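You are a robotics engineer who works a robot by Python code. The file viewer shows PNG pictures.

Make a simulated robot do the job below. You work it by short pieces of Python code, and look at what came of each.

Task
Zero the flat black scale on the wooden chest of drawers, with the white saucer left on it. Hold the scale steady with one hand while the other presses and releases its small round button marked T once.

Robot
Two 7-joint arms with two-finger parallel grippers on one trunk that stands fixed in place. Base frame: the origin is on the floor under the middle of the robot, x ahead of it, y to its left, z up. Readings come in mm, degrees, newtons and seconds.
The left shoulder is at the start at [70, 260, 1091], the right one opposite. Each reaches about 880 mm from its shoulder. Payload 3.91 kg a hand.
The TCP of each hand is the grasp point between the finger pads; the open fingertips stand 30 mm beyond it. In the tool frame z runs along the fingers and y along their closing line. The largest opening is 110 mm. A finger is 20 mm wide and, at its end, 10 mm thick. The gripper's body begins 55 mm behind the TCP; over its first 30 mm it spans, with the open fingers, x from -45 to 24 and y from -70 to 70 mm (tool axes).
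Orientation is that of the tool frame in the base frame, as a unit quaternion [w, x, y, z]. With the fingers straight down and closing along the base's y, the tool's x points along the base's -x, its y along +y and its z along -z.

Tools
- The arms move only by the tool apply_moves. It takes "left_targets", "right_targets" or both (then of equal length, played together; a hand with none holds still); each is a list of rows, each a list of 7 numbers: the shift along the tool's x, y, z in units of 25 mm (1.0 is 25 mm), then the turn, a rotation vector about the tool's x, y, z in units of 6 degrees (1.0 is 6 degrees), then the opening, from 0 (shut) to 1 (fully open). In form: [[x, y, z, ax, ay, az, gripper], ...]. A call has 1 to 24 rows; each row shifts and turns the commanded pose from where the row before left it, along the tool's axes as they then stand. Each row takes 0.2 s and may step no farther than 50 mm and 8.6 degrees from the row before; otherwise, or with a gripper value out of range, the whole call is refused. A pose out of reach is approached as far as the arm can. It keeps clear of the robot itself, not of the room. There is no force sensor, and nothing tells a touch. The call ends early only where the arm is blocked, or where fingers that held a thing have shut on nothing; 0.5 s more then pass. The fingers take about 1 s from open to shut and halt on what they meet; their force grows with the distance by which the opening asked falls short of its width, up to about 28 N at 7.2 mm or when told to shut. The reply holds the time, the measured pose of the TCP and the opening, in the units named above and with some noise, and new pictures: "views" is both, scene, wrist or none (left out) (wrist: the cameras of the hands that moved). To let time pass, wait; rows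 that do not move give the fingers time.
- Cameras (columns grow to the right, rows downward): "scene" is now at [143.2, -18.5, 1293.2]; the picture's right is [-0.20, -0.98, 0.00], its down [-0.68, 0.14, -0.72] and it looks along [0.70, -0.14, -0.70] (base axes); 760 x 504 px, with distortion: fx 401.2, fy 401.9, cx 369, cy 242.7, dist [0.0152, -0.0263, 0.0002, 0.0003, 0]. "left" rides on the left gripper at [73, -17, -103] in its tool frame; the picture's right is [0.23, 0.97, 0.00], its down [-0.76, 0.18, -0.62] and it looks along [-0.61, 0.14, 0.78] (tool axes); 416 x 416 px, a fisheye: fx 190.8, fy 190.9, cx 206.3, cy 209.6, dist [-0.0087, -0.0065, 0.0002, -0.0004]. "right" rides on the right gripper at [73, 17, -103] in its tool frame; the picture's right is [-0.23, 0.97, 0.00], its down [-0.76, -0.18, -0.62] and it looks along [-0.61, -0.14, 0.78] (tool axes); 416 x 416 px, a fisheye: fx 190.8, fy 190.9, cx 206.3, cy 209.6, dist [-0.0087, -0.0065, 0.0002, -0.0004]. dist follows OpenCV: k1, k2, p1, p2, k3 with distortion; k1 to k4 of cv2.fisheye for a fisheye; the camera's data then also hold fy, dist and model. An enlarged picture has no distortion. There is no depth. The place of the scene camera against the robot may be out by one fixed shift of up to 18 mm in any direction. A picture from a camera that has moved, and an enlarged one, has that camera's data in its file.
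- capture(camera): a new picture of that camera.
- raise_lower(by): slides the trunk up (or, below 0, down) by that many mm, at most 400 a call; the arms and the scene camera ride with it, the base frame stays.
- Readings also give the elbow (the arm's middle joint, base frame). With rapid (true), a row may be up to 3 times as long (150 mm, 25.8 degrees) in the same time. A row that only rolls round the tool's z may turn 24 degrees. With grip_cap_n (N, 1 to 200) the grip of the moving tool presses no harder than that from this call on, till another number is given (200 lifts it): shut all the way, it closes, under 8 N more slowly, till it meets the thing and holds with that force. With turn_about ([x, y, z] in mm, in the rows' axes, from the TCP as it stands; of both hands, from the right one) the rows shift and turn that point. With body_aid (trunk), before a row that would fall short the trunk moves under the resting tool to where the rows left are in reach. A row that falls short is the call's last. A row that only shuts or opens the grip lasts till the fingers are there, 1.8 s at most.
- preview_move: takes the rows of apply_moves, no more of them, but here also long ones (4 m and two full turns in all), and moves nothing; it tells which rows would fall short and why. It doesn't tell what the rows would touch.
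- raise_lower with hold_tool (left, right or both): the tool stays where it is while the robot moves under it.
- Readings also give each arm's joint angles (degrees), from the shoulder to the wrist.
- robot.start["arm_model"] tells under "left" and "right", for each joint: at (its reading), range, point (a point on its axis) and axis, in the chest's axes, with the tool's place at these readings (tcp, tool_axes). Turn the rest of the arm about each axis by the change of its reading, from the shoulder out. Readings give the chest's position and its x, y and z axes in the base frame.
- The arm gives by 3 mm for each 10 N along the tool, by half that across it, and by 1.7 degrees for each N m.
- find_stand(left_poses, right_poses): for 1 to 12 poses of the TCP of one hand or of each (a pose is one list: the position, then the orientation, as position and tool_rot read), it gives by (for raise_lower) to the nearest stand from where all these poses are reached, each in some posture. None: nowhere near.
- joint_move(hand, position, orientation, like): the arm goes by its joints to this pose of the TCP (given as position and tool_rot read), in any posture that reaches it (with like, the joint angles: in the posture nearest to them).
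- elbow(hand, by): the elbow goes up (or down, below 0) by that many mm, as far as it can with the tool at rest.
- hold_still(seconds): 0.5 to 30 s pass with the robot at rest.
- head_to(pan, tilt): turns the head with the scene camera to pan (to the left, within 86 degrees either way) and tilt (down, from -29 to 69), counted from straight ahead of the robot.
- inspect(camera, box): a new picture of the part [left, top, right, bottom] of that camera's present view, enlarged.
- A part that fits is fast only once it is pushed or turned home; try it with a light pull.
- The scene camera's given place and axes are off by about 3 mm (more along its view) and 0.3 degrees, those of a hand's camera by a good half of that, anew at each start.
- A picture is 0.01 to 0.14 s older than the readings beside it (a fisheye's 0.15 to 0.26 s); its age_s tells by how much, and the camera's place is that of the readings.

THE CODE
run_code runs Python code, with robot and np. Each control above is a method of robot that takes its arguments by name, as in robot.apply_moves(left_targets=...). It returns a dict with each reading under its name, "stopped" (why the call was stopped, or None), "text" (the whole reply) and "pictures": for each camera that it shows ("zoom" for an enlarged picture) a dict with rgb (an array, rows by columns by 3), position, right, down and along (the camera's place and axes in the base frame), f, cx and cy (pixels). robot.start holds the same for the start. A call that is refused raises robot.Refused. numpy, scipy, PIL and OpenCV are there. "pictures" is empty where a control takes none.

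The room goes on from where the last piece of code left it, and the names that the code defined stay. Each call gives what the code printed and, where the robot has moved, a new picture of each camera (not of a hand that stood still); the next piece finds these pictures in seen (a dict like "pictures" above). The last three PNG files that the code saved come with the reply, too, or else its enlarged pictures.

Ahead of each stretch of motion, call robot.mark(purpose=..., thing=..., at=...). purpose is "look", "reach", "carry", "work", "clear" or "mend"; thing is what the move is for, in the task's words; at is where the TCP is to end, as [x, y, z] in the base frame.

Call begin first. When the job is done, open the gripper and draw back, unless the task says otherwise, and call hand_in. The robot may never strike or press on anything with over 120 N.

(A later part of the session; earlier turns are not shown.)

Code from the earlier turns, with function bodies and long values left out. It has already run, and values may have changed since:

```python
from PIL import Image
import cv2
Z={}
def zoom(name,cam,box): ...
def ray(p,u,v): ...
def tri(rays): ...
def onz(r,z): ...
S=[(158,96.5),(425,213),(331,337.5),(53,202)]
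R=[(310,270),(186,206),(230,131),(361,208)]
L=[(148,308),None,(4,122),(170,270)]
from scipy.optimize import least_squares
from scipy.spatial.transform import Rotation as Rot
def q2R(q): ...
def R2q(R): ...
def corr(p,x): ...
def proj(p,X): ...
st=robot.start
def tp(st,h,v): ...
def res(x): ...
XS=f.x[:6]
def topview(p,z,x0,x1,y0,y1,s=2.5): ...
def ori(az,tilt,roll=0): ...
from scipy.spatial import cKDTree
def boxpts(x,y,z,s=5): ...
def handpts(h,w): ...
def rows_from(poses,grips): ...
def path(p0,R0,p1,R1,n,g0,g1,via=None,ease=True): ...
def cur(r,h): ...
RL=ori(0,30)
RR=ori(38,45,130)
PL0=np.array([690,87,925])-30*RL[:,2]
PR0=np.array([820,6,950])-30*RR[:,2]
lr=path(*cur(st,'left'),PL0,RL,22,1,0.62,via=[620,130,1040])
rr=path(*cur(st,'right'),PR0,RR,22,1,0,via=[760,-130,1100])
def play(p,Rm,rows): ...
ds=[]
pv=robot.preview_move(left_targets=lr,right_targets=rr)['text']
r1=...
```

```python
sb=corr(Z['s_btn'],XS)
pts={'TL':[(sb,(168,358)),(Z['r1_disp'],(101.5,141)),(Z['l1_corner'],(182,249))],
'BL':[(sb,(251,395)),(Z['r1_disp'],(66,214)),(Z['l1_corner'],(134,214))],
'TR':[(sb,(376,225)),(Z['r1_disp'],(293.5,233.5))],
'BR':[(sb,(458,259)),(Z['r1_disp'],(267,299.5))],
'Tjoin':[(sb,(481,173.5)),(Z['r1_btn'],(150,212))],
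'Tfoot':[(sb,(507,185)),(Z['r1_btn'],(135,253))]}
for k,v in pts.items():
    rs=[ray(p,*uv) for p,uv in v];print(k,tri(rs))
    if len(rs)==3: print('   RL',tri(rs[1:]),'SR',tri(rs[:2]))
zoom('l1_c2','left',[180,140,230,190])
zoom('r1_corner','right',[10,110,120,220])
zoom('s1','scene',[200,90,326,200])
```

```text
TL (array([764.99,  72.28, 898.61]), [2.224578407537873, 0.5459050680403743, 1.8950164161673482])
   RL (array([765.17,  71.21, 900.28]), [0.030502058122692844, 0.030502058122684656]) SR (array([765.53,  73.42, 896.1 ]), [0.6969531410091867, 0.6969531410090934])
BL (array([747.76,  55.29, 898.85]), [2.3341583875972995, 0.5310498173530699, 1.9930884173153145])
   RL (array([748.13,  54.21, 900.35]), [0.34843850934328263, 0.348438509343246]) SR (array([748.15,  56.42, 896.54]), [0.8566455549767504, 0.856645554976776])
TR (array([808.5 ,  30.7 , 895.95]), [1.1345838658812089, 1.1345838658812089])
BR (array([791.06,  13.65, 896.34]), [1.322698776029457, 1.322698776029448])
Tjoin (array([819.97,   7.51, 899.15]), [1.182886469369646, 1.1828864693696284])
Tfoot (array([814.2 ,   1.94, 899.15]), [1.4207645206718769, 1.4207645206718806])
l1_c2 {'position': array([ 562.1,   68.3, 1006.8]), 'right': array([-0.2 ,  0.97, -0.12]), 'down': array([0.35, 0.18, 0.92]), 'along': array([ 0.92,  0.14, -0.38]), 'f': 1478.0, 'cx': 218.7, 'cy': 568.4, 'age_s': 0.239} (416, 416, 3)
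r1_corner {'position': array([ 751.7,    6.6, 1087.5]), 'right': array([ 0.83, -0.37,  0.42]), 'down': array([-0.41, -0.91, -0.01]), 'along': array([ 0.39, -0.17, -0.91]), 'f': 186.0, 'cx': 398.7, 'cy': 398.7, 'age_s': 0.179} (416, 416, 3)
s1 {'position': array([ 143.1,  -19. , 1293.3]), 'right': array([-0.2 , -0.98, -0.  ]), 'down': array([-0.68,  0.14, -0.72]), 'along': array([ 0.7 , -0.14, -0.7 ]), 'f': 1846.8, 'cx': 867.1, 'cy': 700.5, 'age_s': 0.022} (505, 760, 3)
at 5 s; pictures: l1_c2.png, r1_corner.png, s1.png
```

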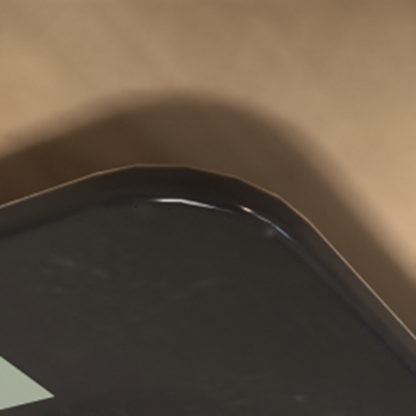

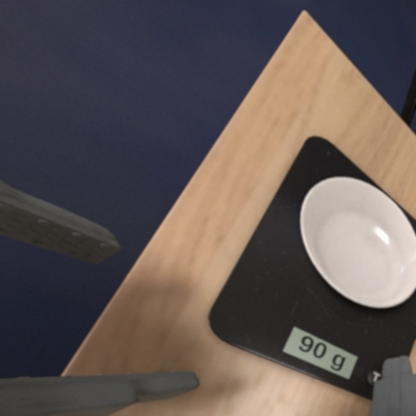

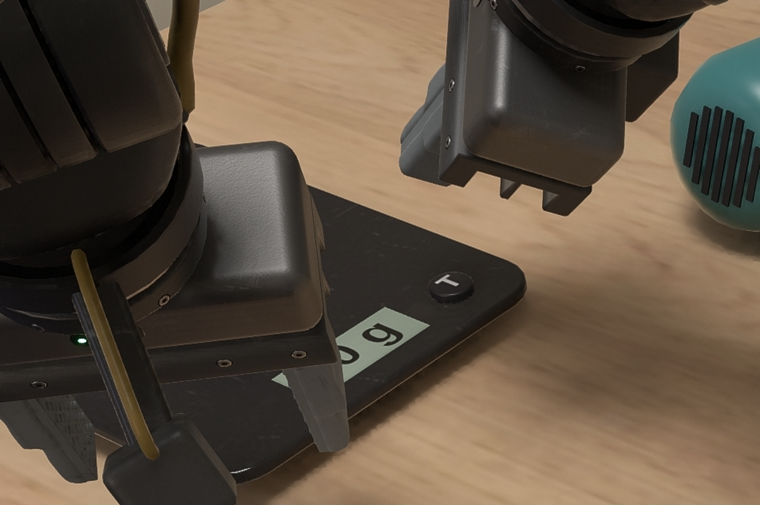

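```python
zoom('l1_fa','left',[135,145,185,195]);zoom('l1_fb','left',[230,165,280,215])
for nm,s in (('l1_fa',-1),('l1_fb',1)):
    im=Z[nm]['rgb'].copy()
    for xx in (9.35,-9.35):
        uv=proj(Z[nm],tp(r1,'left',[xx,s*35.5,30]));print(nm,xx,uv);cv2.circle(im,tuple(int(a) for a in uv),3,(255,0,0),1)
    Z[nm]['ov']=im
im=Z['r1_btn']['rgb'].copy();uv=proj(Z['r1_btn'],tp(r1,'right',[9.35,0,30]));print(uv);cv2.circle(im,tuple(int(a) for a in uv),3,(255,0,0),1)
Image.fromarray(np.hstack([Z['l1_fa']['ov'],Z['l1_fb']['ov'],im])).save('ov.png')
s1=corr(Z['s1'],XS)
print([proj(s1,tp(r1,'left',[xx,s*35.5,30])) for s in (-1,1) for xx in (9.35,-9.35)])
print([proj(Z['r1_corner'],tp(r1,'left',[xx,s*35.5,30])) for s in (-1,1) for xx in (9.35,-9.35)])
```

```text
l1_fa {'position': array([ 562.1,   68.3, 1006.8]), 'right': array([-0.2 ,  0.97, -0.12]), 'down': array([0.35, 0.18, 0.92]), 'along': array([ 0.92,  0.14, -0.38]), 'f': 1398.1, 'cx': 573.3, 'cy': 521.3, 'age_s': 0.239} (416, 416, 3)
l1_fb {'position': array([ 562.1,   68.3, 1006.8]), 'right': array([-0.2 ,  0.97, -0.12]), 'down': array([0.35, 0.18, 0.92]), 'along': array([ 0.92,  0.14, -0.38]), 'f': 1430.3, 'cx': -178.5, 'cy': 366.0, 'age_s': 0.239} (416, 416, 3)
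l1_fa 9.35 [251.09 120.46]
l1_fa -9.35 [236.07 283.18]
l1_fb 9.35 [178.2  104.43]
l1_fb -9.35 [115.14 250.02]
[256.65 110.09]
[array([322.97, 447.33]), array([317.45, 396.7 ]), array([102.26, 474.44]), array([ 98.44, 422.77])]
[array([167.47, 382.94]), array([191.5 , 371.66]), array([ 94.36, 265.54]), array([119.62, 250.55])]
at 5 s; pictures: l1_fa.png, l1_fb.png, ov.png
```

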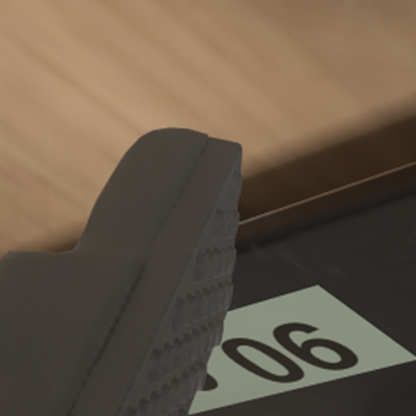

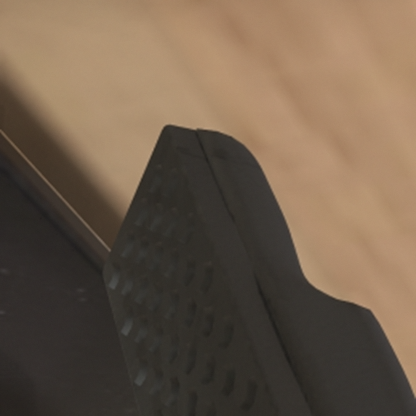

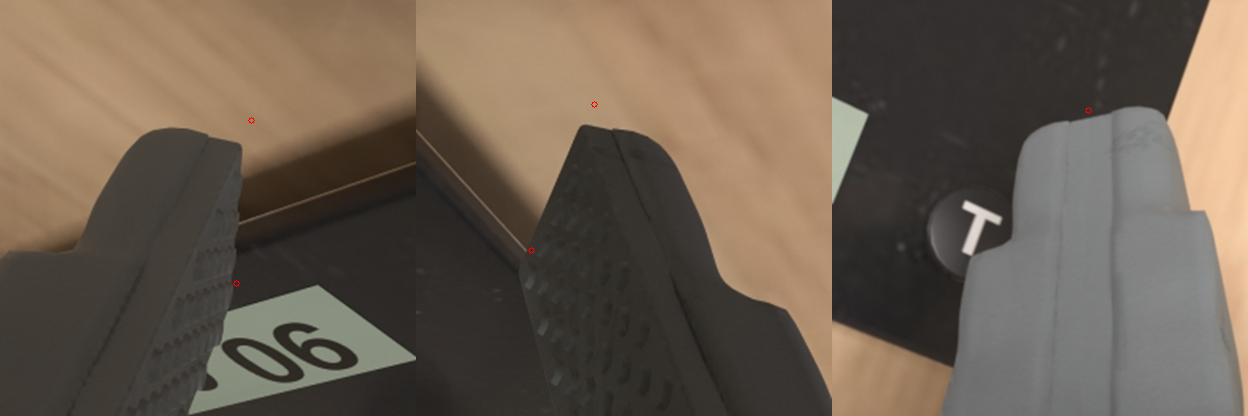

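```python
def hcorr(p,r,h,x):
    Rm=q2R(r[h+'_tool_rot']);return corr(p,np.r_[Rm@x[:3],Rm@x[3:6]])
META={'s_card':('s',st),'s_btn':('s',st),'s_f1':('s',st),'s_f2':('s',st),'s_f3':('s',st),'s_near':('s',st),'scale':('s',st),'r_card':('right',st),'l_card':('left',st),'s1':('s',r1)}
for k in ('r1_disp','r1_btn','r1_corner'):META[k]=('right',r1)
for k in ('l1_corner','l1_c2','l1_fa','l1_fb'):META[k]=('left',r1)
def cam(nm,x):
    h,r=META[nm]
    return corr(Z[nm],x[:6]) if h=='s' else hcorr(Z[nm],r,h,x[6:12] if h=='left' else x[12:18])
W={'TL':[('s_btn',(168,358)),('r1_disp',(101.5,141)),('l1_corner',(182,249))],
'BL':[('s_btn',(251,395)),('r1_disp',(66,214)),('l1_fa',(318,285))],
'TR':[('s_btn',(376,225)),('r1_disp',(293.5,233.5))],
'BR':[('s_btn',(458,259)),('r1_disp',(267,299.5))],
'Tjoin':[('s_btn',(481,173.5)),('r1_btn',(150,212))],
'Tfoot':[('s_btn',(507,185)),('r1_btn',(135,253))],
'chest':[('s_f3',(516,469)),('r1_corner',(304,11))]}
for i in range(4): W['c%d'%i]=[('s_card',S[i]),('r_card',R[i])]+([('l_card',L[i])] if L[i] else [])
F=[('s_f1',(331,483),st,'right',1,55.5),('s_f2',(300,435),st,'right',1,-55.5),('s_f2',(224,357),st,'right',-1,-55.5),('s_f3',(187,447),st,'left',1,-55.5),
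('l1_fa',(242,143),r1,'left',1,-35.5),('l1_fb',(167,124),r1,'left',1,35.5),('l1_fb',(103,268),r1,'left',-1,35.5),('r1_btn',(258.5,116.5),r1,'right',1,0),
('s1',(319,452),r1,'left',1,-35.5),('s1',(97,480),r1,'left',1,35.5),('r1_corner',(96,264),r1,'left',1,35.5),('r1_corner',(122,249),r1,'left',-1,35.5)]
keys=list(W)
def res2(x):
    r=[]
    for nm,uv,rd,h,sx,yy in F:
        o,d=ray(cam(nm,x),*uv);r+=list(np.cross(tp(rd,h,[sx*x[18],yy,30])-o,d)/(0.3 if META[nm][0]==h else 0.7))
    for i,k in enumerate(keys):
        X=x[19+3*i:22+3*i]
        for nm,uv in W[k]:
            o,d=ray(cam(nm,x),*uv);D=np.linalg.norm(X-o);r+=list(np.cross(X-o,d)/(0.3+D/Z[nm]['f']+(0 if META[nm][0]=='s' else D*0.001)))
    zz=x[21::3];r+=list((zz[:4]-zz[:4].mean())/0.2)+list((zz[7:]-zz[7:].mean())/0.2)
    r+=list(x[3:6]/0.25)+list(x[6:9]/1.3)+list(x[9:12]/0.15)+list(x[12:15]/1.3)+list(x[15:18]/0.15)
    return np.array(r)
x0=np.r_[XS,np.zeros(12),9.35]
x0=np.r_[x0,np.concatenate([tri([ray(cam(nm,x0),*uv) for nm,uv in W[k]])[0] for k in keys])]
f=least_squares(res2,x0);XB=f.x;print(XB[:19],np.abs(f.fun).max(),f.cost)
PW={k:XB[19+3*i:22+3*i] for i,k in enumerate(keys)};print(PW)
zp=np.mean([PW[k][2] for k in keys[:4]]);zb=(PW['Tjoin'][2]+PW['Tfoot'][2])/2
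c=cam('s_btn',XB);print('btn',[onz(ray(c,*uv),zb) for uv in [(455,187),(538,180),(496.5,183)]])
c=cam('l1_c2',XB);top=onz(ray(c,200,204),zp-0.7);print('corner top',top)
o,d=ray(c,200,170);print('corner bottom',o+d*(top[0]-0.5-o[0])/d[0])
Image.fromarray(np.hstack([topview(cam(n,XB),zp-6,680,780,30,140,4) for n in ('s_near','l1_corner')]+[topview(cam('r1_corner',XB),zp-1,680,780,30,140,4)])).save('top.png')
Image.fromarray(np.hstack([topview(cam(n,XB),zb,790,850,-25,35,7) for n in ('s_btn','r1_btn')])).save('top2.png')
```

```text
[ 9.23 -8.93 -5.02 -0.06 -0.44 -0.35  1.95  0.64  0.6   0.01  0.05 -0.04
  0.63 -0.19 -0.04  0.11 -0.01 -0.19  9.27] 1.7605967088051768 11.592109128003127
{'TL': array([764.8 ,  72.01, 898.24]), 'BL': array([747.73,  55.18, 898.25]), 'TR': array([807.46,  29.65, 898.24]), 'BR': array([790.4 ,  12.83, 898.23]), 'Tjoin': array([819.18,   6.6 , 901.04]), 'Tfoot': array([813.56,   1.13, 900.88]), 'chest': array([901.15, 364.79, 880.13]), 'c0': array([ 616.51, -114.37,  879.79]), 'c1': array([ 526.52, -204.24,  879.78]), 'c2': array([ 472.57, -150.33,  879.79]), 'c3': array([562.17, -61.04, 879.78])}
btn [array([814.87,  12.26, 900.96]), array([814.11,  -5.44, 900.96]), array([814.7 ,   3.42, 900.96])]
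corner top [709.23  83.89 897.54]
corner bottom [708.73  83.23 893.05]
at 5 s; pictures: top.png, top2.png
```

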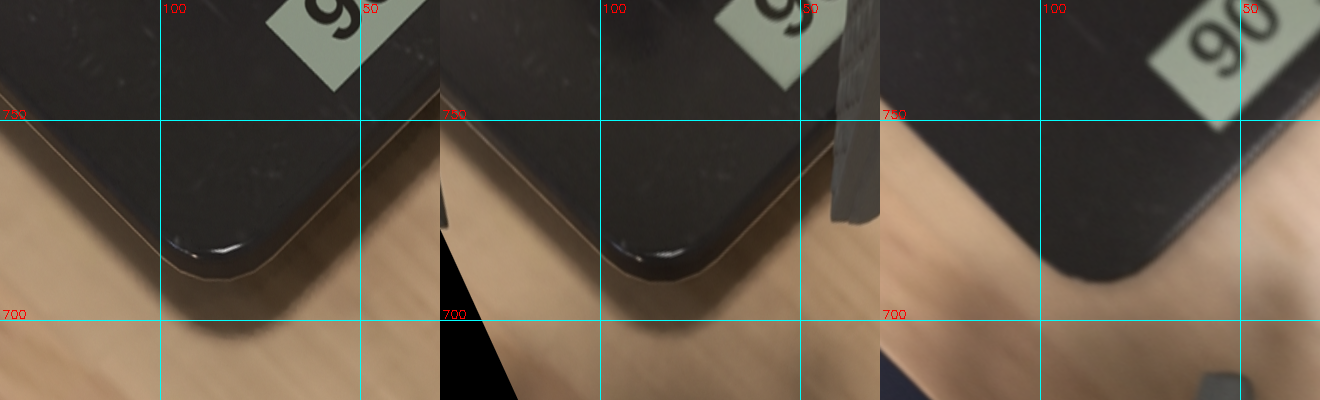

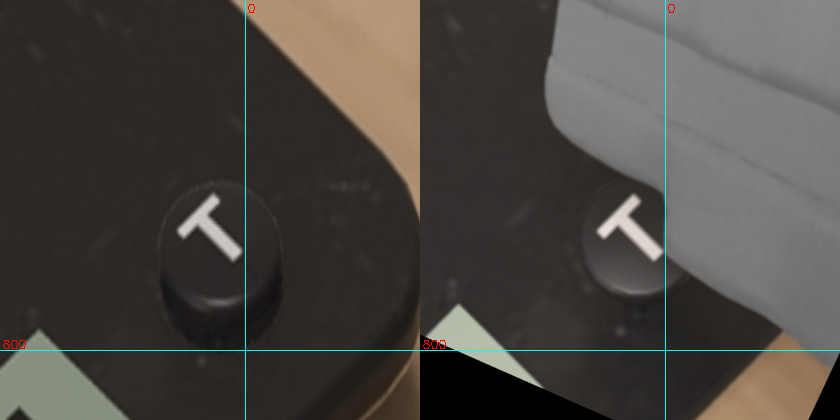

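```python
PL1=np.array([718,85,890])-30*RL[:,2]
BT=np.array([815.5,3.7,901]);CP=np.array([-6.5,-8.5,29.5]);PR1=BT-RR@CP
print(PR1,cKDTree(handpts('left',50)@RL.T+PL1).query(handpts('right',0)@RR.T+PR1)[0].min())
lr=path(*cur(r1,'left'),PL1,RL,7,0.62,0.58,via=[683,85,924])
print(robot.preview_move(left_targets=lr)['text'])
robot.mark(purpose='reach',thing='the flat black scale',at=[float(v) for v in PL1])
r2=robot.apply_moves(left_targets=lr);print(r2['text']);print(PL1)
zoom('l2','left',[140,125,270,255]);zoom('r2','right',[30,110,180,240]);zoom('s2','scene',[190,120,316,204])
```

```text
[805.32  -4.87 929.42] 31.67908693557521
every row is in reach
time_s: 6.8
left_position: [704.9, 86.6, 916.4]
left_tool_rot: [0.261, -0.002, 0.965, 0.002]
left_width: 64.0
left_joint angles: [107.9, 5.8, -114.1, 72.6, -62.4, -4.5, 158.4]
left_elbow: [436.7, 269.3, 1199.1]
right_position: [803.5, -7.7, 972.9]
right_tool_rot: [0.039, 0.663, 0.642, 0.382]
right_width: 0.1
right_joint angles: [103.8, 0.6, -116.3, 44.5, -34.1, 16.4, -116.2]
right_elbow: [440.9, -238.5, 1171.7]
left joints allow a turn about the tool's z of: [350.0, -20.0]
trunk travel left (down, up): [-601.0, 339.0]
chest position: [0.4, 1.0, 1091.4]
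chest axes: [[1.0, 0.0, -0.0003], [0.0, 1.0, 0.0001], [0.0003, -0.0001, 1.0]]
head pan, tilt: [-11.4, 44.3]
[703.    85.   915.98]
l2 {'position': array([589.8,  69.4, 967.7]), 'right': array([-0.2 ,  0.97, -0.11]), 'down': array([0.34, 0.18, 0.92]), 'along': array([ 0.92,  0.14, -0.37]), 'f': 543.1, 'cx': 212.4, 'cy': 274.4, 'age_s': 0.229} (416, 416, 3)
r2 {'position': array([ 751.9,    6.8, 1087.4]), 'right': array([ 0.83, -0.37,  0.42]), 'down': array([-0.4 , -0.91, -0.01]), 'along': array([ 0.39, -0.17, -0.91]), 'f': 277.7, 'cx': 454.7, 'cy': 303.2, 'age_s': 0.203} (416, 416, 3)
s2 {'position': array([ 143.3,  -18.8, 1293.7]), 'right': array([-0.2 , -0.98, -0.  ]), 'down': array([-0.68,  0.14, -0.72]), 'along': array([ 0.7 , -0.14, -0.7 ]), 'f': 2417.9, 'cx': 1078.0, 'cy': 737.1, 'age_s': 0.045} (505, 760, 3)
at 7 s; pictures: scene, left, l2.png, r2.png, s2.png
```

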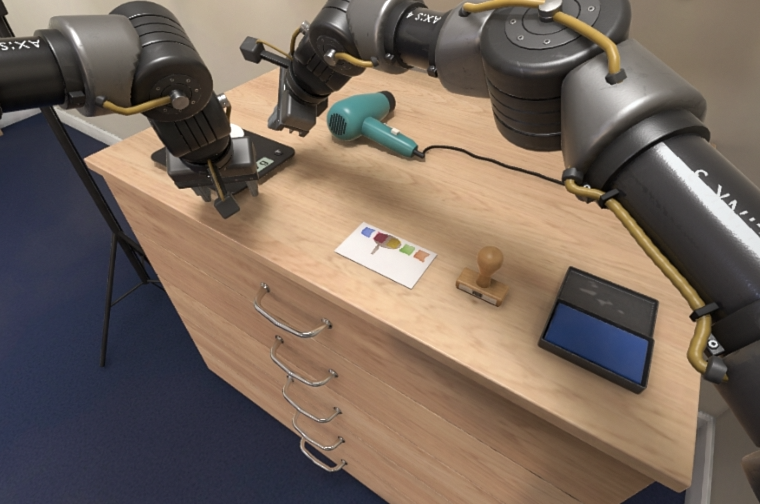

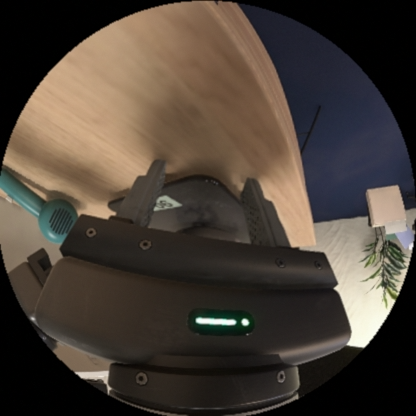

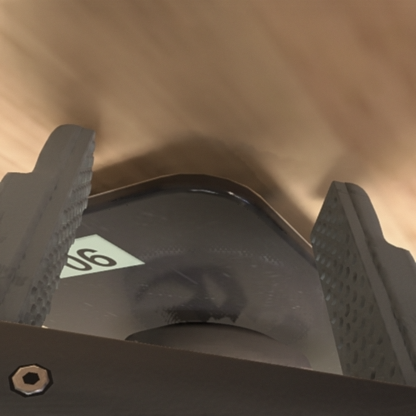

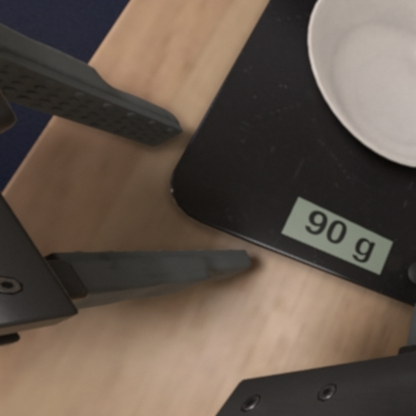

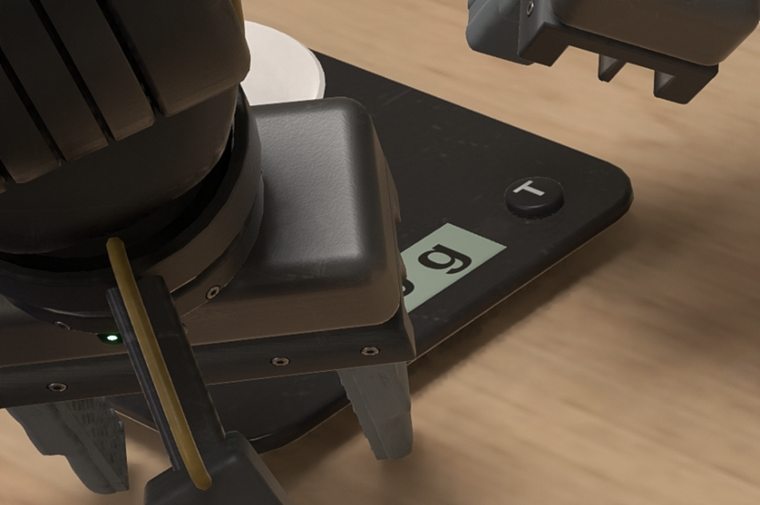

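```python
META['l2']=('left',r2);META['r2']=('right',r2);META['s2']=('s',r2)
print([tp(r2,'left',[-9.3,s*32,30]) for s in(-1,1)], onz(ray(cam('l2',XB),145,263),zp),PW['TL'])
robot.mark(purpose='work',thing='hold the flat black scale steady',at=[704.5,85.3,916.0])
r3=robot.apply_moves(left_targets=[[0,-1.3/25,0,0,0,0,57/110],[0,0,0,0,0,0,46/110]],grip_cap_n=5);print(r3['text'])
zoom('l3','left',[140,125,270,255]);zoom('r3','right',[30,110,180,240]);zoom('s3','scene',[190,120,316,204])
```

```text
[array([728.21,  54.77, 895.09]), array([727.9 , 118.77, 895.27])] [757.95  73.43 898.24] [764.8   72.01 898.24]
time_s: 8.6
left_position: [702.9, 83.0, 915.8]
left_tool_rot: [0.262, 0.002, 0.965, -0.001]
left_width: 46.2
left_joint angles: [107.8, 5.8, -113.9, 72.7, -62.4, -4.6, 158.3]
left_elbow: [436.7, 269.3, 1199.1]
right_position: [802.9, -7.6, 973.2]
right_tool_rot: [0.039, 0.663, 0.642, 0.382]
right_width: 0.1
right_joint angles: [103.8, 0.6, -116.2, 44.6, -34.1, 16.3, -116.2]
right_elbow: [440.9, -238.5, 1171.7]
left joints allow a turn about the tool's z of: [350.0, -20.0]
trunk travel left (down, up): [-601.0, 339.0]
chest position: [-0.0, 1.2, 1091.4]
chest axes: [[1.0, -0.0001, 0.0001], [0.0001, 1.0, -0.0001], [-0.0001, 0.0001, 1.0]]
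head pan, tilt: [-11.4, 44.3]
l3 {'position': array([588.2,  67.4, 969.1]), 'right': array([-0.19,  0.97, -0.11]), 'down': array([0.34, 0.18, 0.92]), 'along': array([ 0.92,  0.14, -0.37]), 'f': 543.1, 'cx': 212.4, 'cy': 274.4, 'age_s': 0.243} (416, 416, 3)
r3 {'position': array([ 751.3,    6.9, 1087.7]), 'right': array([ 0.83, -0.37,  0.42]), 'down': array([-0.4 , -0.91, -0.01]), 'along': array([ 0.39, -0.17, -0.91]), 'f': 277.7, 'cx': 454.7, 'cy': 303.2, 'age_s': 0.183} (416, 416, 3)
s3 {'position': array([ 142.8,  -18.5, 1293.8]), 'right': array([-0.2 , -0.98,  0.  ]), 'down': array([-0.68,  0.14, -0.72]), 'along': array([ 0.7 , -0.14, -0.7 ]), 'f': 2417.9, 'cx': 1078.0, 'cy': 737.1, 'age_s': 0.026} (505, 760, 3)
at 9 s; pictures: scene, left, l3.png, r3.png, s3.png
```

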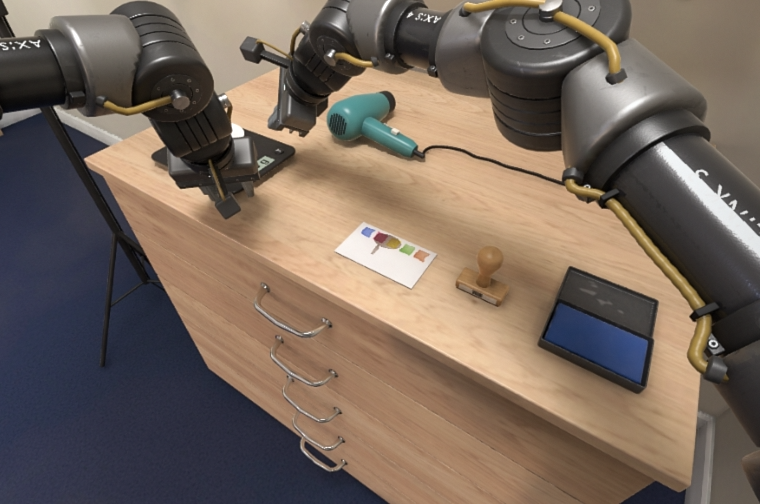

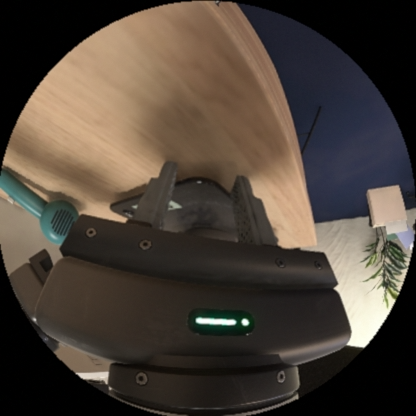

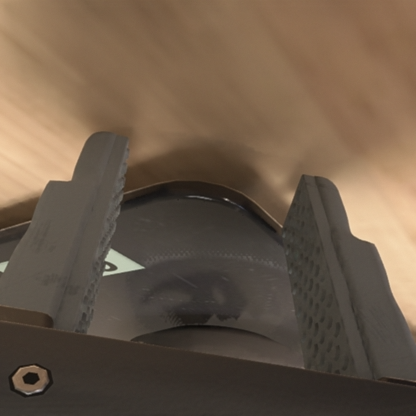

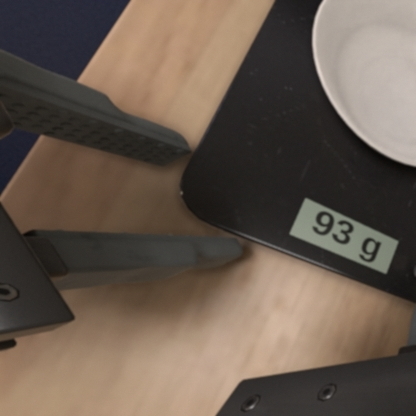

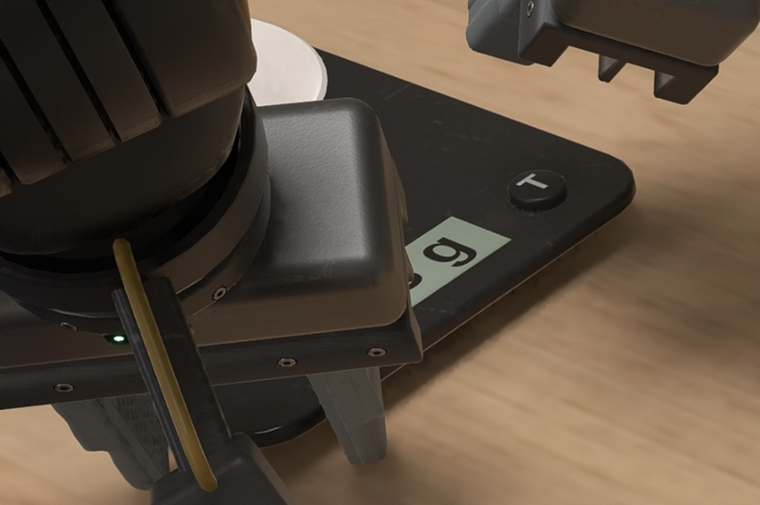

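```python
def disp(box=[100,135,175,200]):
    return cv2.resize(robot.inspect(camera='right',box=box)['pictures']['zoom']['rgb'],(208,208))
ims=[disp()]
for i in range(2):
    r4=robot.hold_still(seconds=0.6);print(r4['time_s'],r4['left_position'],r4['left_width']);ims.append(disp())
Image.fromarray(np.hstack(ims)).save('d.png')
zoom('r4','right',[45,130,115,200]);zoom('l4','left',[165,150,250,235])
```

```text
9.2 [702.9, 83.0, 915.8] 46.2
9.8 [702.9, 83.0, 915.8] 46.2
r4 {'position': array([ 751.3,    6.8, 1087.9]), 'right': array([ 0.83, -0.37,  0.42]), 'down': array([-0.4 , -0.91, -0.01]), 'along': array([ 0.39, -0.17, -0.91]), 'f': 556.2, 'cx': 705.5, 'cy': 397.2, 'age_s': 0.182} (416, 416, 3)
l4 {'position': array([588.2,  67.4, 969.1]), 'right': array([-0.19,  0.97, -0.11]), 'down': array([0.34, 0.18, 0.92]), 'along': array([ 0.92,  0.14, -0.37]), 'f': 886.8, 'cx': 201.9, 'cy': 293.4, 'age_s': 0.241} (416, 416, 3)
at 10 s; pictures: scene, d.png, r4.png, l4.png
```

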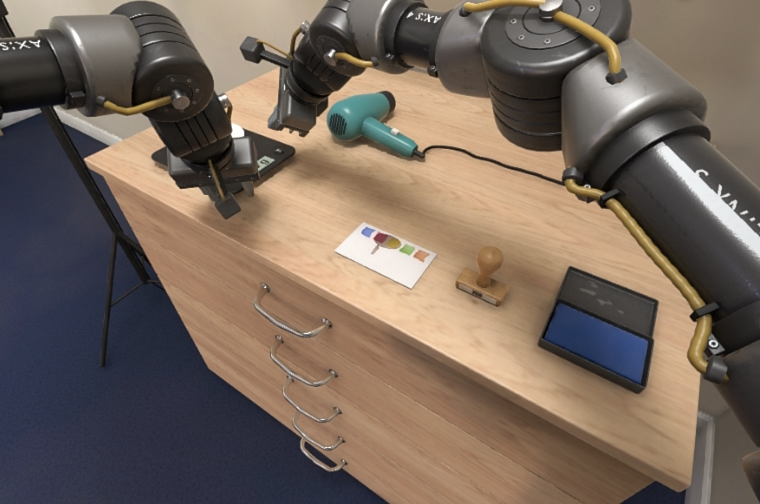

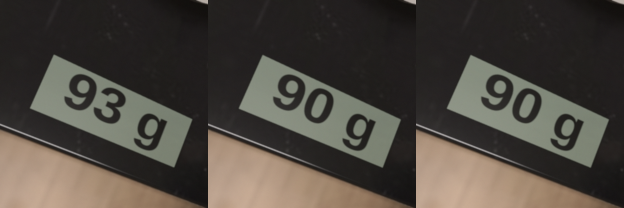

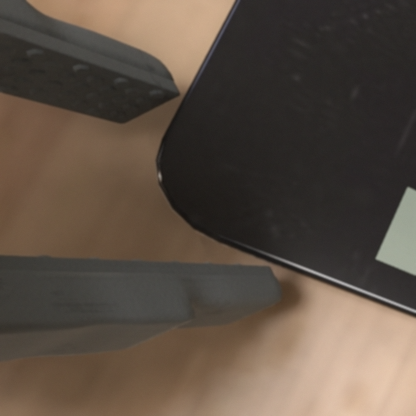

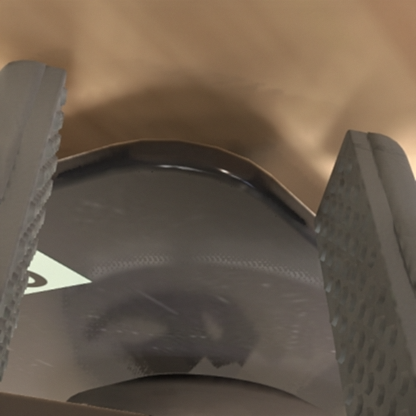

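```python
robot.mark(purpose='work',thing='hold the flat black scale steady',at=[702.9,83.0,915.8])
r5=robot.apply_moves(left_targets=[[0,0,0,0,0,0,38/110]],grip_cap_n=2.5);print(r5['time_s'],r5['left_position'],r5['left_width'],r5['stopped'])
ims=[disp()]
for i in range(2):
    r5=robot.hold_still(seconds=0.6);print(r5['time_s'],r5['left_position'],r5['left_width']);ims.append(disp())
Image.fromarray(np.hstack(ims)).save('d.png')
zoom('r5','right',[45,130,115,200]);zoom('l5','left',[165,150,250,235])
```

```text
10.2 [702.9, 83.0, 915.8] 46.2 None
10.8 [703.0, 83.0, 915.8] 46.2
11.4 [703.0, 83.0, 915.8] 46.2
r5 {'position': array([ 751.3,    6.9, 1087.8]), 'right': array([ 0.83, -0.37,  0.42]), 'down': array([-0.4 , -0.91, -0.01]), 'along': array([ 0.39, -0.17, -0.91]), 'f': 556.2, 'cx': 705.5, 'cy': 397.2, 'age_s': 0.179} (416, 416, 3)
l5 {'position': array([588.2,  67.4, 969.1]), 'right': array([-0.19,  0.97, -0.11]), 'down': array([0.34, 0.18, 0.92]), 'along': array([ 0.92,  0.14, -0.37]), 'f': 886.8, 'cx': 201.9, 'cy': 293.4, 'age_s': 0.238} (416, 416, 3)
at 11 s; pictures: scene, d.png, r5.png, l5.png
```

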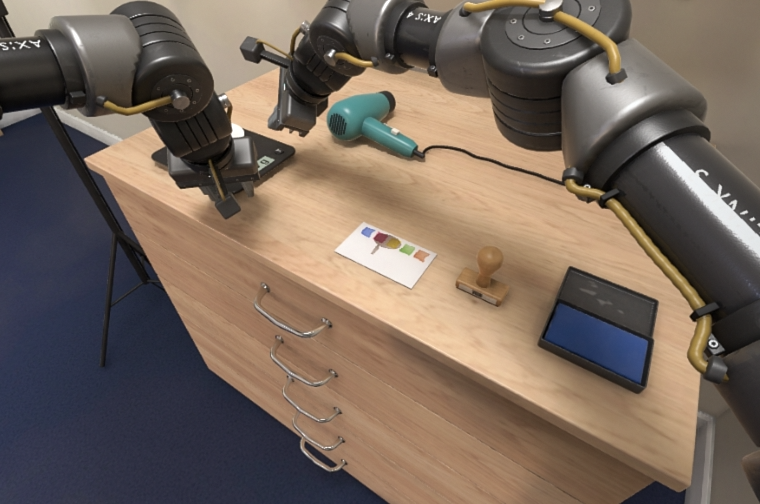

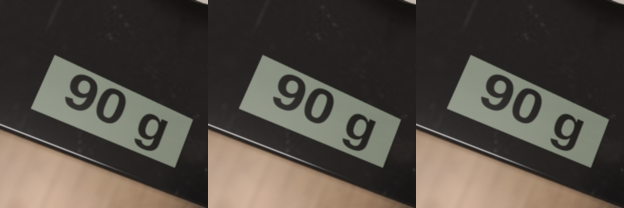

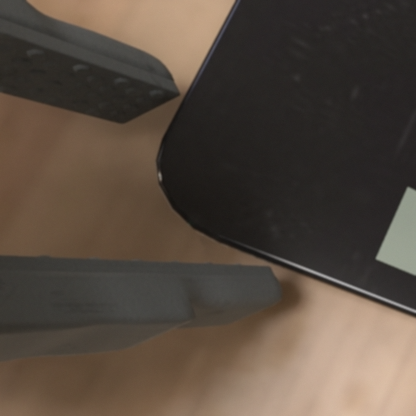

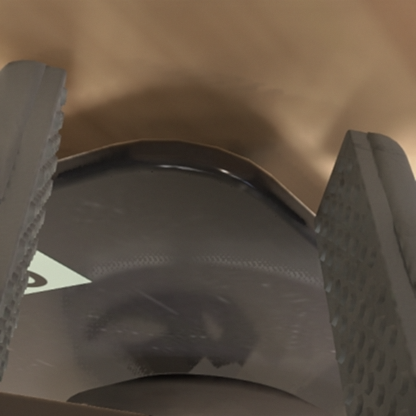

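```python
print(r5['text'])
zoom('s5_btn','scene',[240,125,330,185]);zoom('l5_btn','left',[100,185,160,245]);zoom('r5_btn','right',[160,150,230,220])
META['s5_btn']=('s',r5);META['l5_btn']=('left',r5);META['r5_btn']=('right',r5)
```

```text
time_s: 11.4
left_position: [703.0, 83.0, 915.8]
left_tool_rot: [0.262, 0.001, 0.965, 0.0]
left_width: 46.2
left_joint angles: [107.8, 5.8, -113.9, 72.7, -62.4, -4.6, 158.3]
left_elbow: [436.7, 269.3, 1199.1]
right_position: [802.9, -7.6, 973.3]
right_tool_rot: [0.039, 0.663, 0.642, 0.382]
right_width: 0.1
right_joint angles: [103.8, 0.6, -116.2, 44.6, -34.1, 16.3, -116.2]
right_elbow: [440.9, -238.5, 1171.7]
trunk travel left (down, up): [-601.0, 339.0]
chest position: [-0.0, 1.1, 1091.4]
chest axes: [[1.0, 0.0, 0.0002], [0.0, 1.0, 0.0], [-0.0002, 0.0, 1.0]]
head pan, tilt: [-11.4, 44.3]
s5_btn {'position': array([ 142.8,  -18.6, 1293.8]), 'right': array([-0.2 , -0.98,  0.  ]), 'down': array([-0.68,  0.14, -0.72]), 'along': array([ 0.7 , -0.14, -0.7 ]), 'f': 3383.7, 'cx': 1087.4, 'cy': 990.0, 'age_s': 0.021} (505, 760, 3)
l5_btn {'position': array([588.2,  67.4, 969.1]), 'right': array([-0.19,  0.97, -0.11]), 'down': array([0.34, 0.18, 0.92]), 'along': array([ 0.92,  0.14, -0.37]), 'f': 1075.8, 'cx': 682.6, 'cy': 172.5, 'age_s': 0.238} (416, 416, 3)
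r5_btn {'position': array([ 751.3,    6.9, 1087.8]), 'right': array([ 0.83, -0.37,  0.42]), 'down': array([-0.4 , -0.91, -0.01]), 'along': array([ 0.39, -0.17, -0.91]), 'f': 1077.7, 'cx': 276.5, 'cy': 355.9, 'age_s': 0.179} (416, 416, 3)
at 11 s; pictures: s5_btn.png, l5_btn.png, r5_btn.png
```

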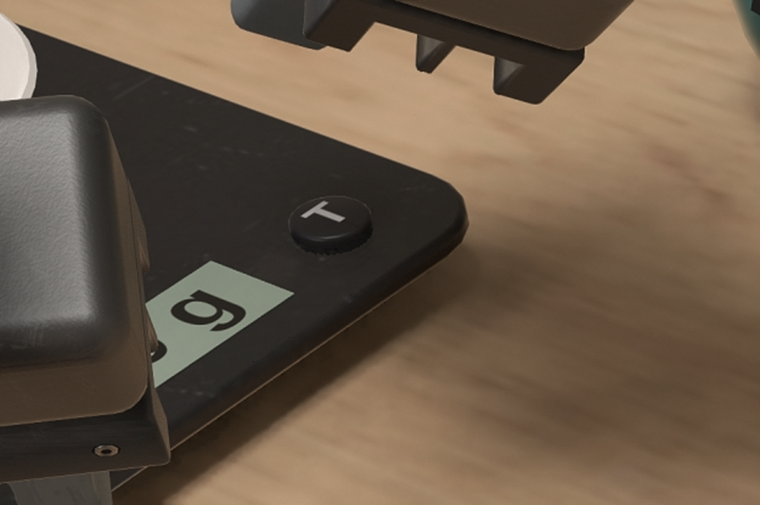

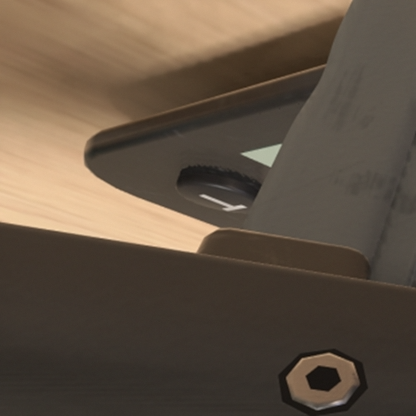

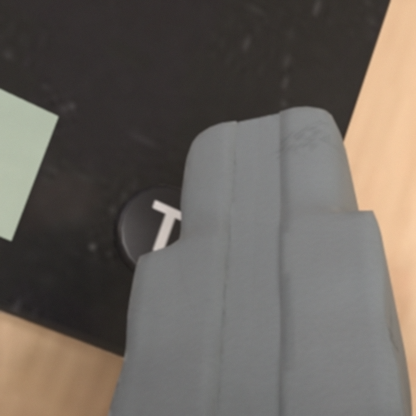

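```python
Tj,e=tri([ray(cam('s5_btn',XB),315.5,209),ray(cam('r5_btn',XB),172,211)]);print(Tj,e)
BT=np.array([Tj[0]-3.7,Tj[1]-2.9,901]);PR1=BT-RR@CP;print(BT,PR1)
PRa=PR1+[0,0,7]
rr=path(*cur(r5,'right'),PRa,RR,6,0,0)
pv=robot.preview_move(right_targets=rr+path(PRa,RR,PR1-[0,0,7],RR,3,0,0))['text'];print(pv)
if 'every row' in pv:
    robot.mark(purpose='reach',thing='the small round button marked T',at=[float(v) for v in PRa])
    r6=robot.apply_moves(right_targets=rr);print(r6['text'])
    zoom('s6_btn','scene',[240,125,330,185]);zoom('l6_btn','left',[100,185,160,245]);zoom('r6','right',[100,110,240,250])
    META['s6_btn']=('s',r6);META['l6_btn']=('left',r6);META['r6']=('right',r6)
    print(tp(r6,'right',CP),[proj(cam(n,XB),tp(r6,'right',CP)) for n in ('s6_btn','l6_btn','r6')])
```

```text
[823.05   5.55 901.02] [0.06490885147287405, 0.06490885147288433]
[819.35   2.65 901.  ] [809.16  -5.92 929.42]
every row is in reach
time_s: 13.0
left_position: [702.9, 83.0, 915.8]
left_tool_rot: [0.262, 0.001, 0.965, 0.0]
left_width: 46.2
left_joint angles: [107.8, 5.8, -113.9, 72.7, -62.4, -4.6, 158.3]
left_elbow: [436.7, 269.3, 1199.1]
right_position: [809.3, -6.1, 936.5]
right_tool_rot: [0.041, 0.666, 0.641, 0.38]
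right_width: 0.1
right_joint angles: [100.0, -0.9, -117.6, 41.2, -31.9, 16.0, -117.2]
right_elbow: [444.3, -228.9, 1144.4]
right joints allow a turn about the tool's z of: [360.0, -80.0]
trunk travel left (down, up): [-601.0, 339.0]
chest position: [-0.1, 1.1, 1091.4]
chest axes: [[1.0, 0.0, 0.0002], [0.0, 1.0, 0.0], [-0.0002, 0.0, 1.0]]
head pan, tilt: [-11.4, 44.3]
s6_btn {'position': array([ 142.8,  -18.6, 1293.8]), 'right': array([-0.2 , -0.98,  0.  ]), 'down': array([-0.68,  0.14, -0.72]), 'along': array([ 0.7 , -0.14, -0.7 ]), 'f': 3383.7, 'cx': 1087.4, 'cy': 990.0, 'age_s': 0.052} (505, 760, 3)
l6_btn {'position': array([588.2,  67.4, 969.1]), 'right': array([-0.19,  0.97, -0.11]), 'down': array([0.34, 0.18, 0.92]), 'along': array([ 0.92,  0.14, -0.37]), 'f': 1075.8, 'cx': 682.6, 'cy': 172.5, 'age_s': 0.236} (416, 416, 3)
r6 {'position': array([ 758.8,    8.5, 1052. ]), 'right': array([ 0.83, -0.37,  0.43]), 'down': array([-0.41, -0.91,  0.  ]), 'along': array([ 0.39, -0.17, -0.9 ]), 'f': 460.1, 'cx': 324.8, 'cy': 304.4, 'age_s': 0.21} (416, 416, 3)
[819.5    2.39 908.06] [array([325.75, 187.33]), array([196.99, 237.17]), array([299.33, 247.86])]
at 13 s; pictures: scene, right, s6_btn.png, l6_btn.png, r6.png
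```

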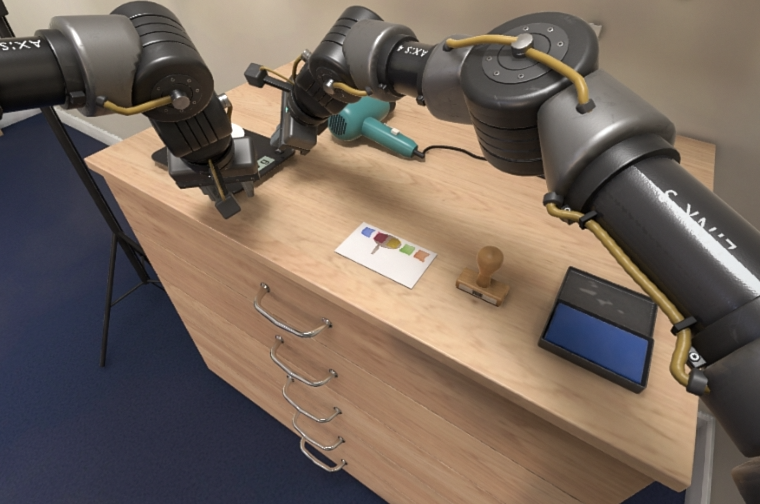

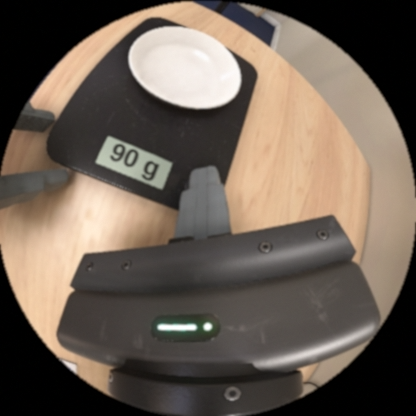

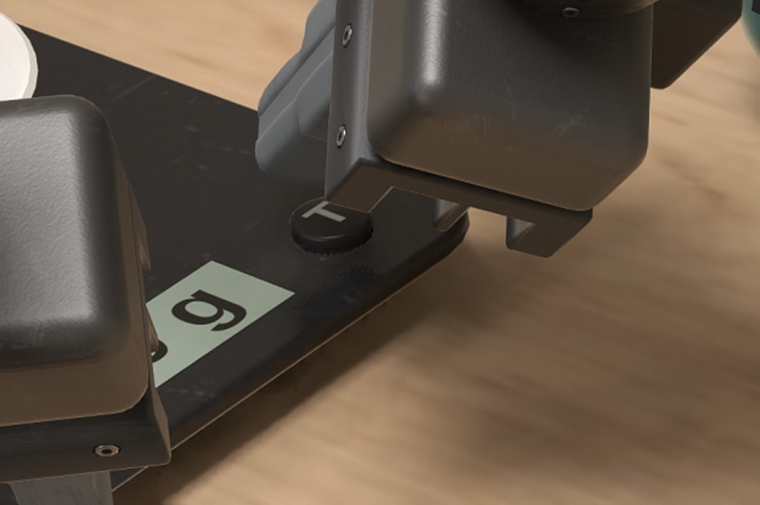

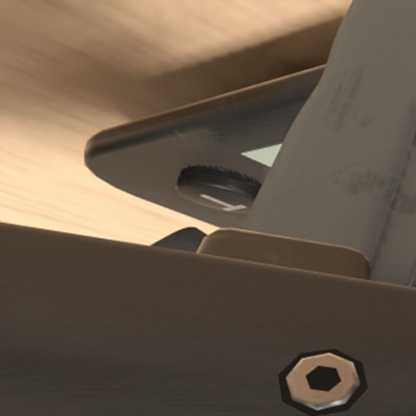

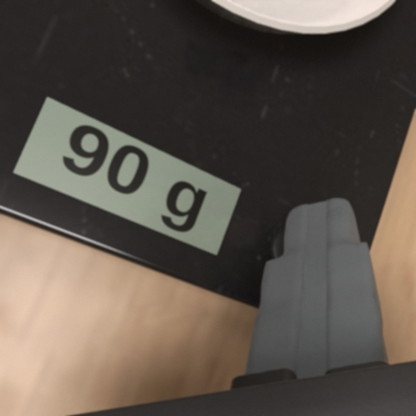

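```python
p6,R6=cur(r6,'right')
def wrow(d,Rm,g=0): return [float(v) for v in Rm.T@np.array(d,float)/25]+[0,0,0,g]
robot.mark(purpose='work',thing='press the small round button marked T',at=[float(v) for v in p6+[0.3,1.2,-8]])
r7=robot.apply_moves(right_targets=[wrow([0.3,1.2,-3.5],R6),wrow([0,0,-2.5],R6),wrow([0,0,-2],R6)])
print(r7['time_s'],r7['right_position'],r7['left_position'],r7['left_width'],r7['stopped'])
zoom('s7_btn','scene',[240,125,330,185]);zoom('l7_btn','left',[100,185,160,245]);zoom('r7','right',[100,110,240,250])
```

```text
14.0 [810.1, -6.0, 928.8] [703.0, 82.9, 915.8] 46.2 None
s7_btn {'position': array([ 142.6,  -18.6, 1293.9]), 'right': array([-0.2 , -0.98,  0.  ]), 'down': array([-0.68,  0.14, -0.72]), 'along': array([ 0.7 , -0.14, -0.7 ]), 'f': 3383.7, 'cx': 1087.4, 'cy': 990.0, 'age_s': 0.034} (505, 760, 3)
l7_btn {'position': array([588.2,  67.4, 969.1]), 'right': array([-0.19,  0.97, -0.11]), 'down': array([0.34, 0.18, 0.92]), 'along': array([ 0.92,  0.14, -0.37]), 'f': 1075.8, 'cx': 682.6, 'cy': 172.5, 'age_s': 0.251} (416, 416, 3)
r7 {'position': array([ 757.2,   10.3, 1043.3]), 'right': array([ 0.82, -0.37,  0.43]), 'down': array([-0.41, -0.91, -0.  ]), 'along': array([ 0.39, -0.17, -0.9 ]), 'f': 460.1, 'cx': 324.8, 'cy': 304.4, 'age_s': 0.192} (416, 416, 3)
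at 14 s; pictures: scene, right, s7_btn.png, l7_btn.png, r7.png
```

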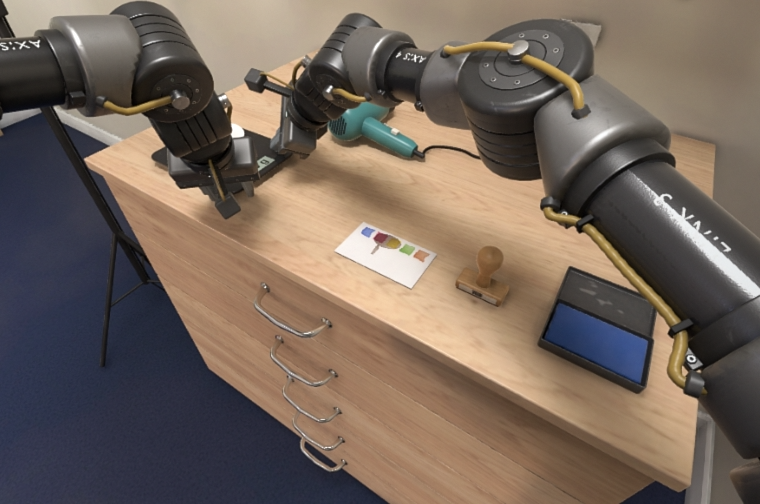

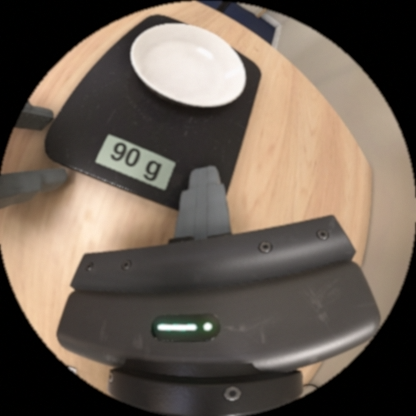

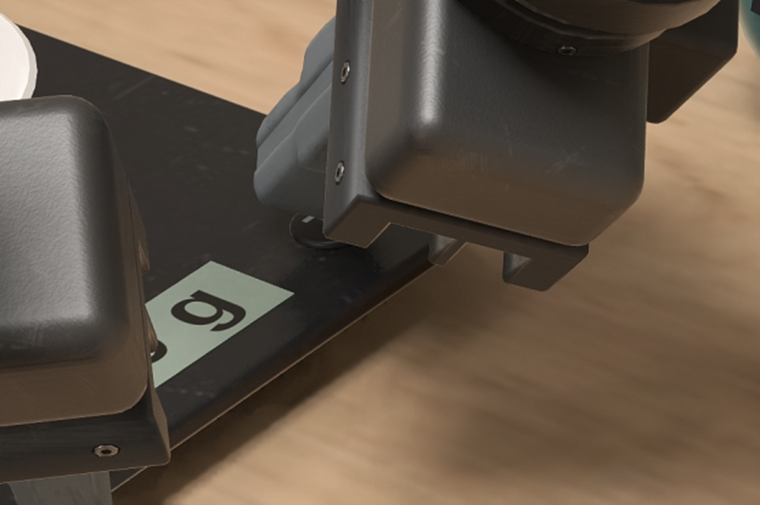

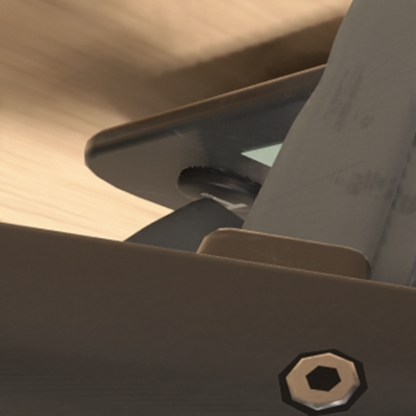

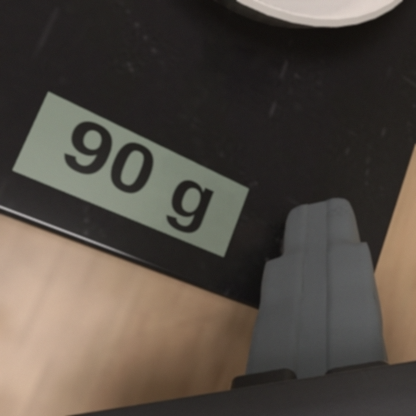

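```python
p7,R7=cur(r7,'right')
robot.mark(purpose='work',thing='press the small round button marked T',at=[float(v) for v in p7+[0,0,-2.5]])
r8=robot.apply_moves(right_targets=[wrow([0,0,-2.5],R7)])
print(r8['time_s'],r8['right_position'],r8['left_position'],r8['left_width'],r8['stopped'])
zoom('s8_btn','scene',[240,125,330,185]);zoom('l8_btn','left',[100,185,160,245]);zoom('r8','right',[100,110,240,250])
a=np.hstack([cv2.resize(Z[n]['rgb'][140:240,160:270],None,fx=4,fy=4,interpolation=cv2.INTER_CUBIC) for n in('l6_btn','l7_btn','l8_btn')])
b=np.hstack([cv2.resize(Z[n]['rgb'][180:280,270:380],None,fx=4,fy=4,interpolation=cv2.INTER_CUBIC) for n in('s6_btn','s7_btn','s8_btn')])
Image.fromarray(np.clip(np.vstack([a,b])*2.0,0,255).astype('u1')).save('cmp.png')
```

```text
14.4 [809.9, -5.4, 928.3] [702.9, 82.9, 915.8] 46.0 None
s8_btn {'position': array([ 142.3,  -18.7, 1293.9]), 'right': array([-0.2 , -0.98, -0.  ]), 'down': array([-0.68,  0.14, -0.72]), 'along': array([ 0.7 , -0.14, -0.7 ]), 'f': 3383.7, 'cx': 1087.4, 'cy': 990.0, 'age_s': 0.05} (505, 760, 3)
l8_btn {'position': array([588.1,  67.4, 969. ]), 'right': array([-0.19,  0.97, -0.11]), 'down': array([0.34, 0.18, 0.92]), 'along': array([ 0.92,  0.14, -0.37]), 'f': 1075.8, 'cx': 682.6, 'cy': 172.5, 'age_s': 0.233} (416, 416, 3)
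r8 {'position': array([ 756.7,   10.2, 1042.3]), 'right': array([ 0.82, -0.37,  0.43]), 'down': array([-0.41, -0.91, -0.  ]), 'along': array([ 0.39, -0.17, -0.9 ]), 'f': 460.1, 'cx': 324.8, 'cy': 304.4, 'age_s': 0.208} (416, 416, 3)
at 14 s; pictures: scene, l8_btn.png, r8.png, cmp.png
```

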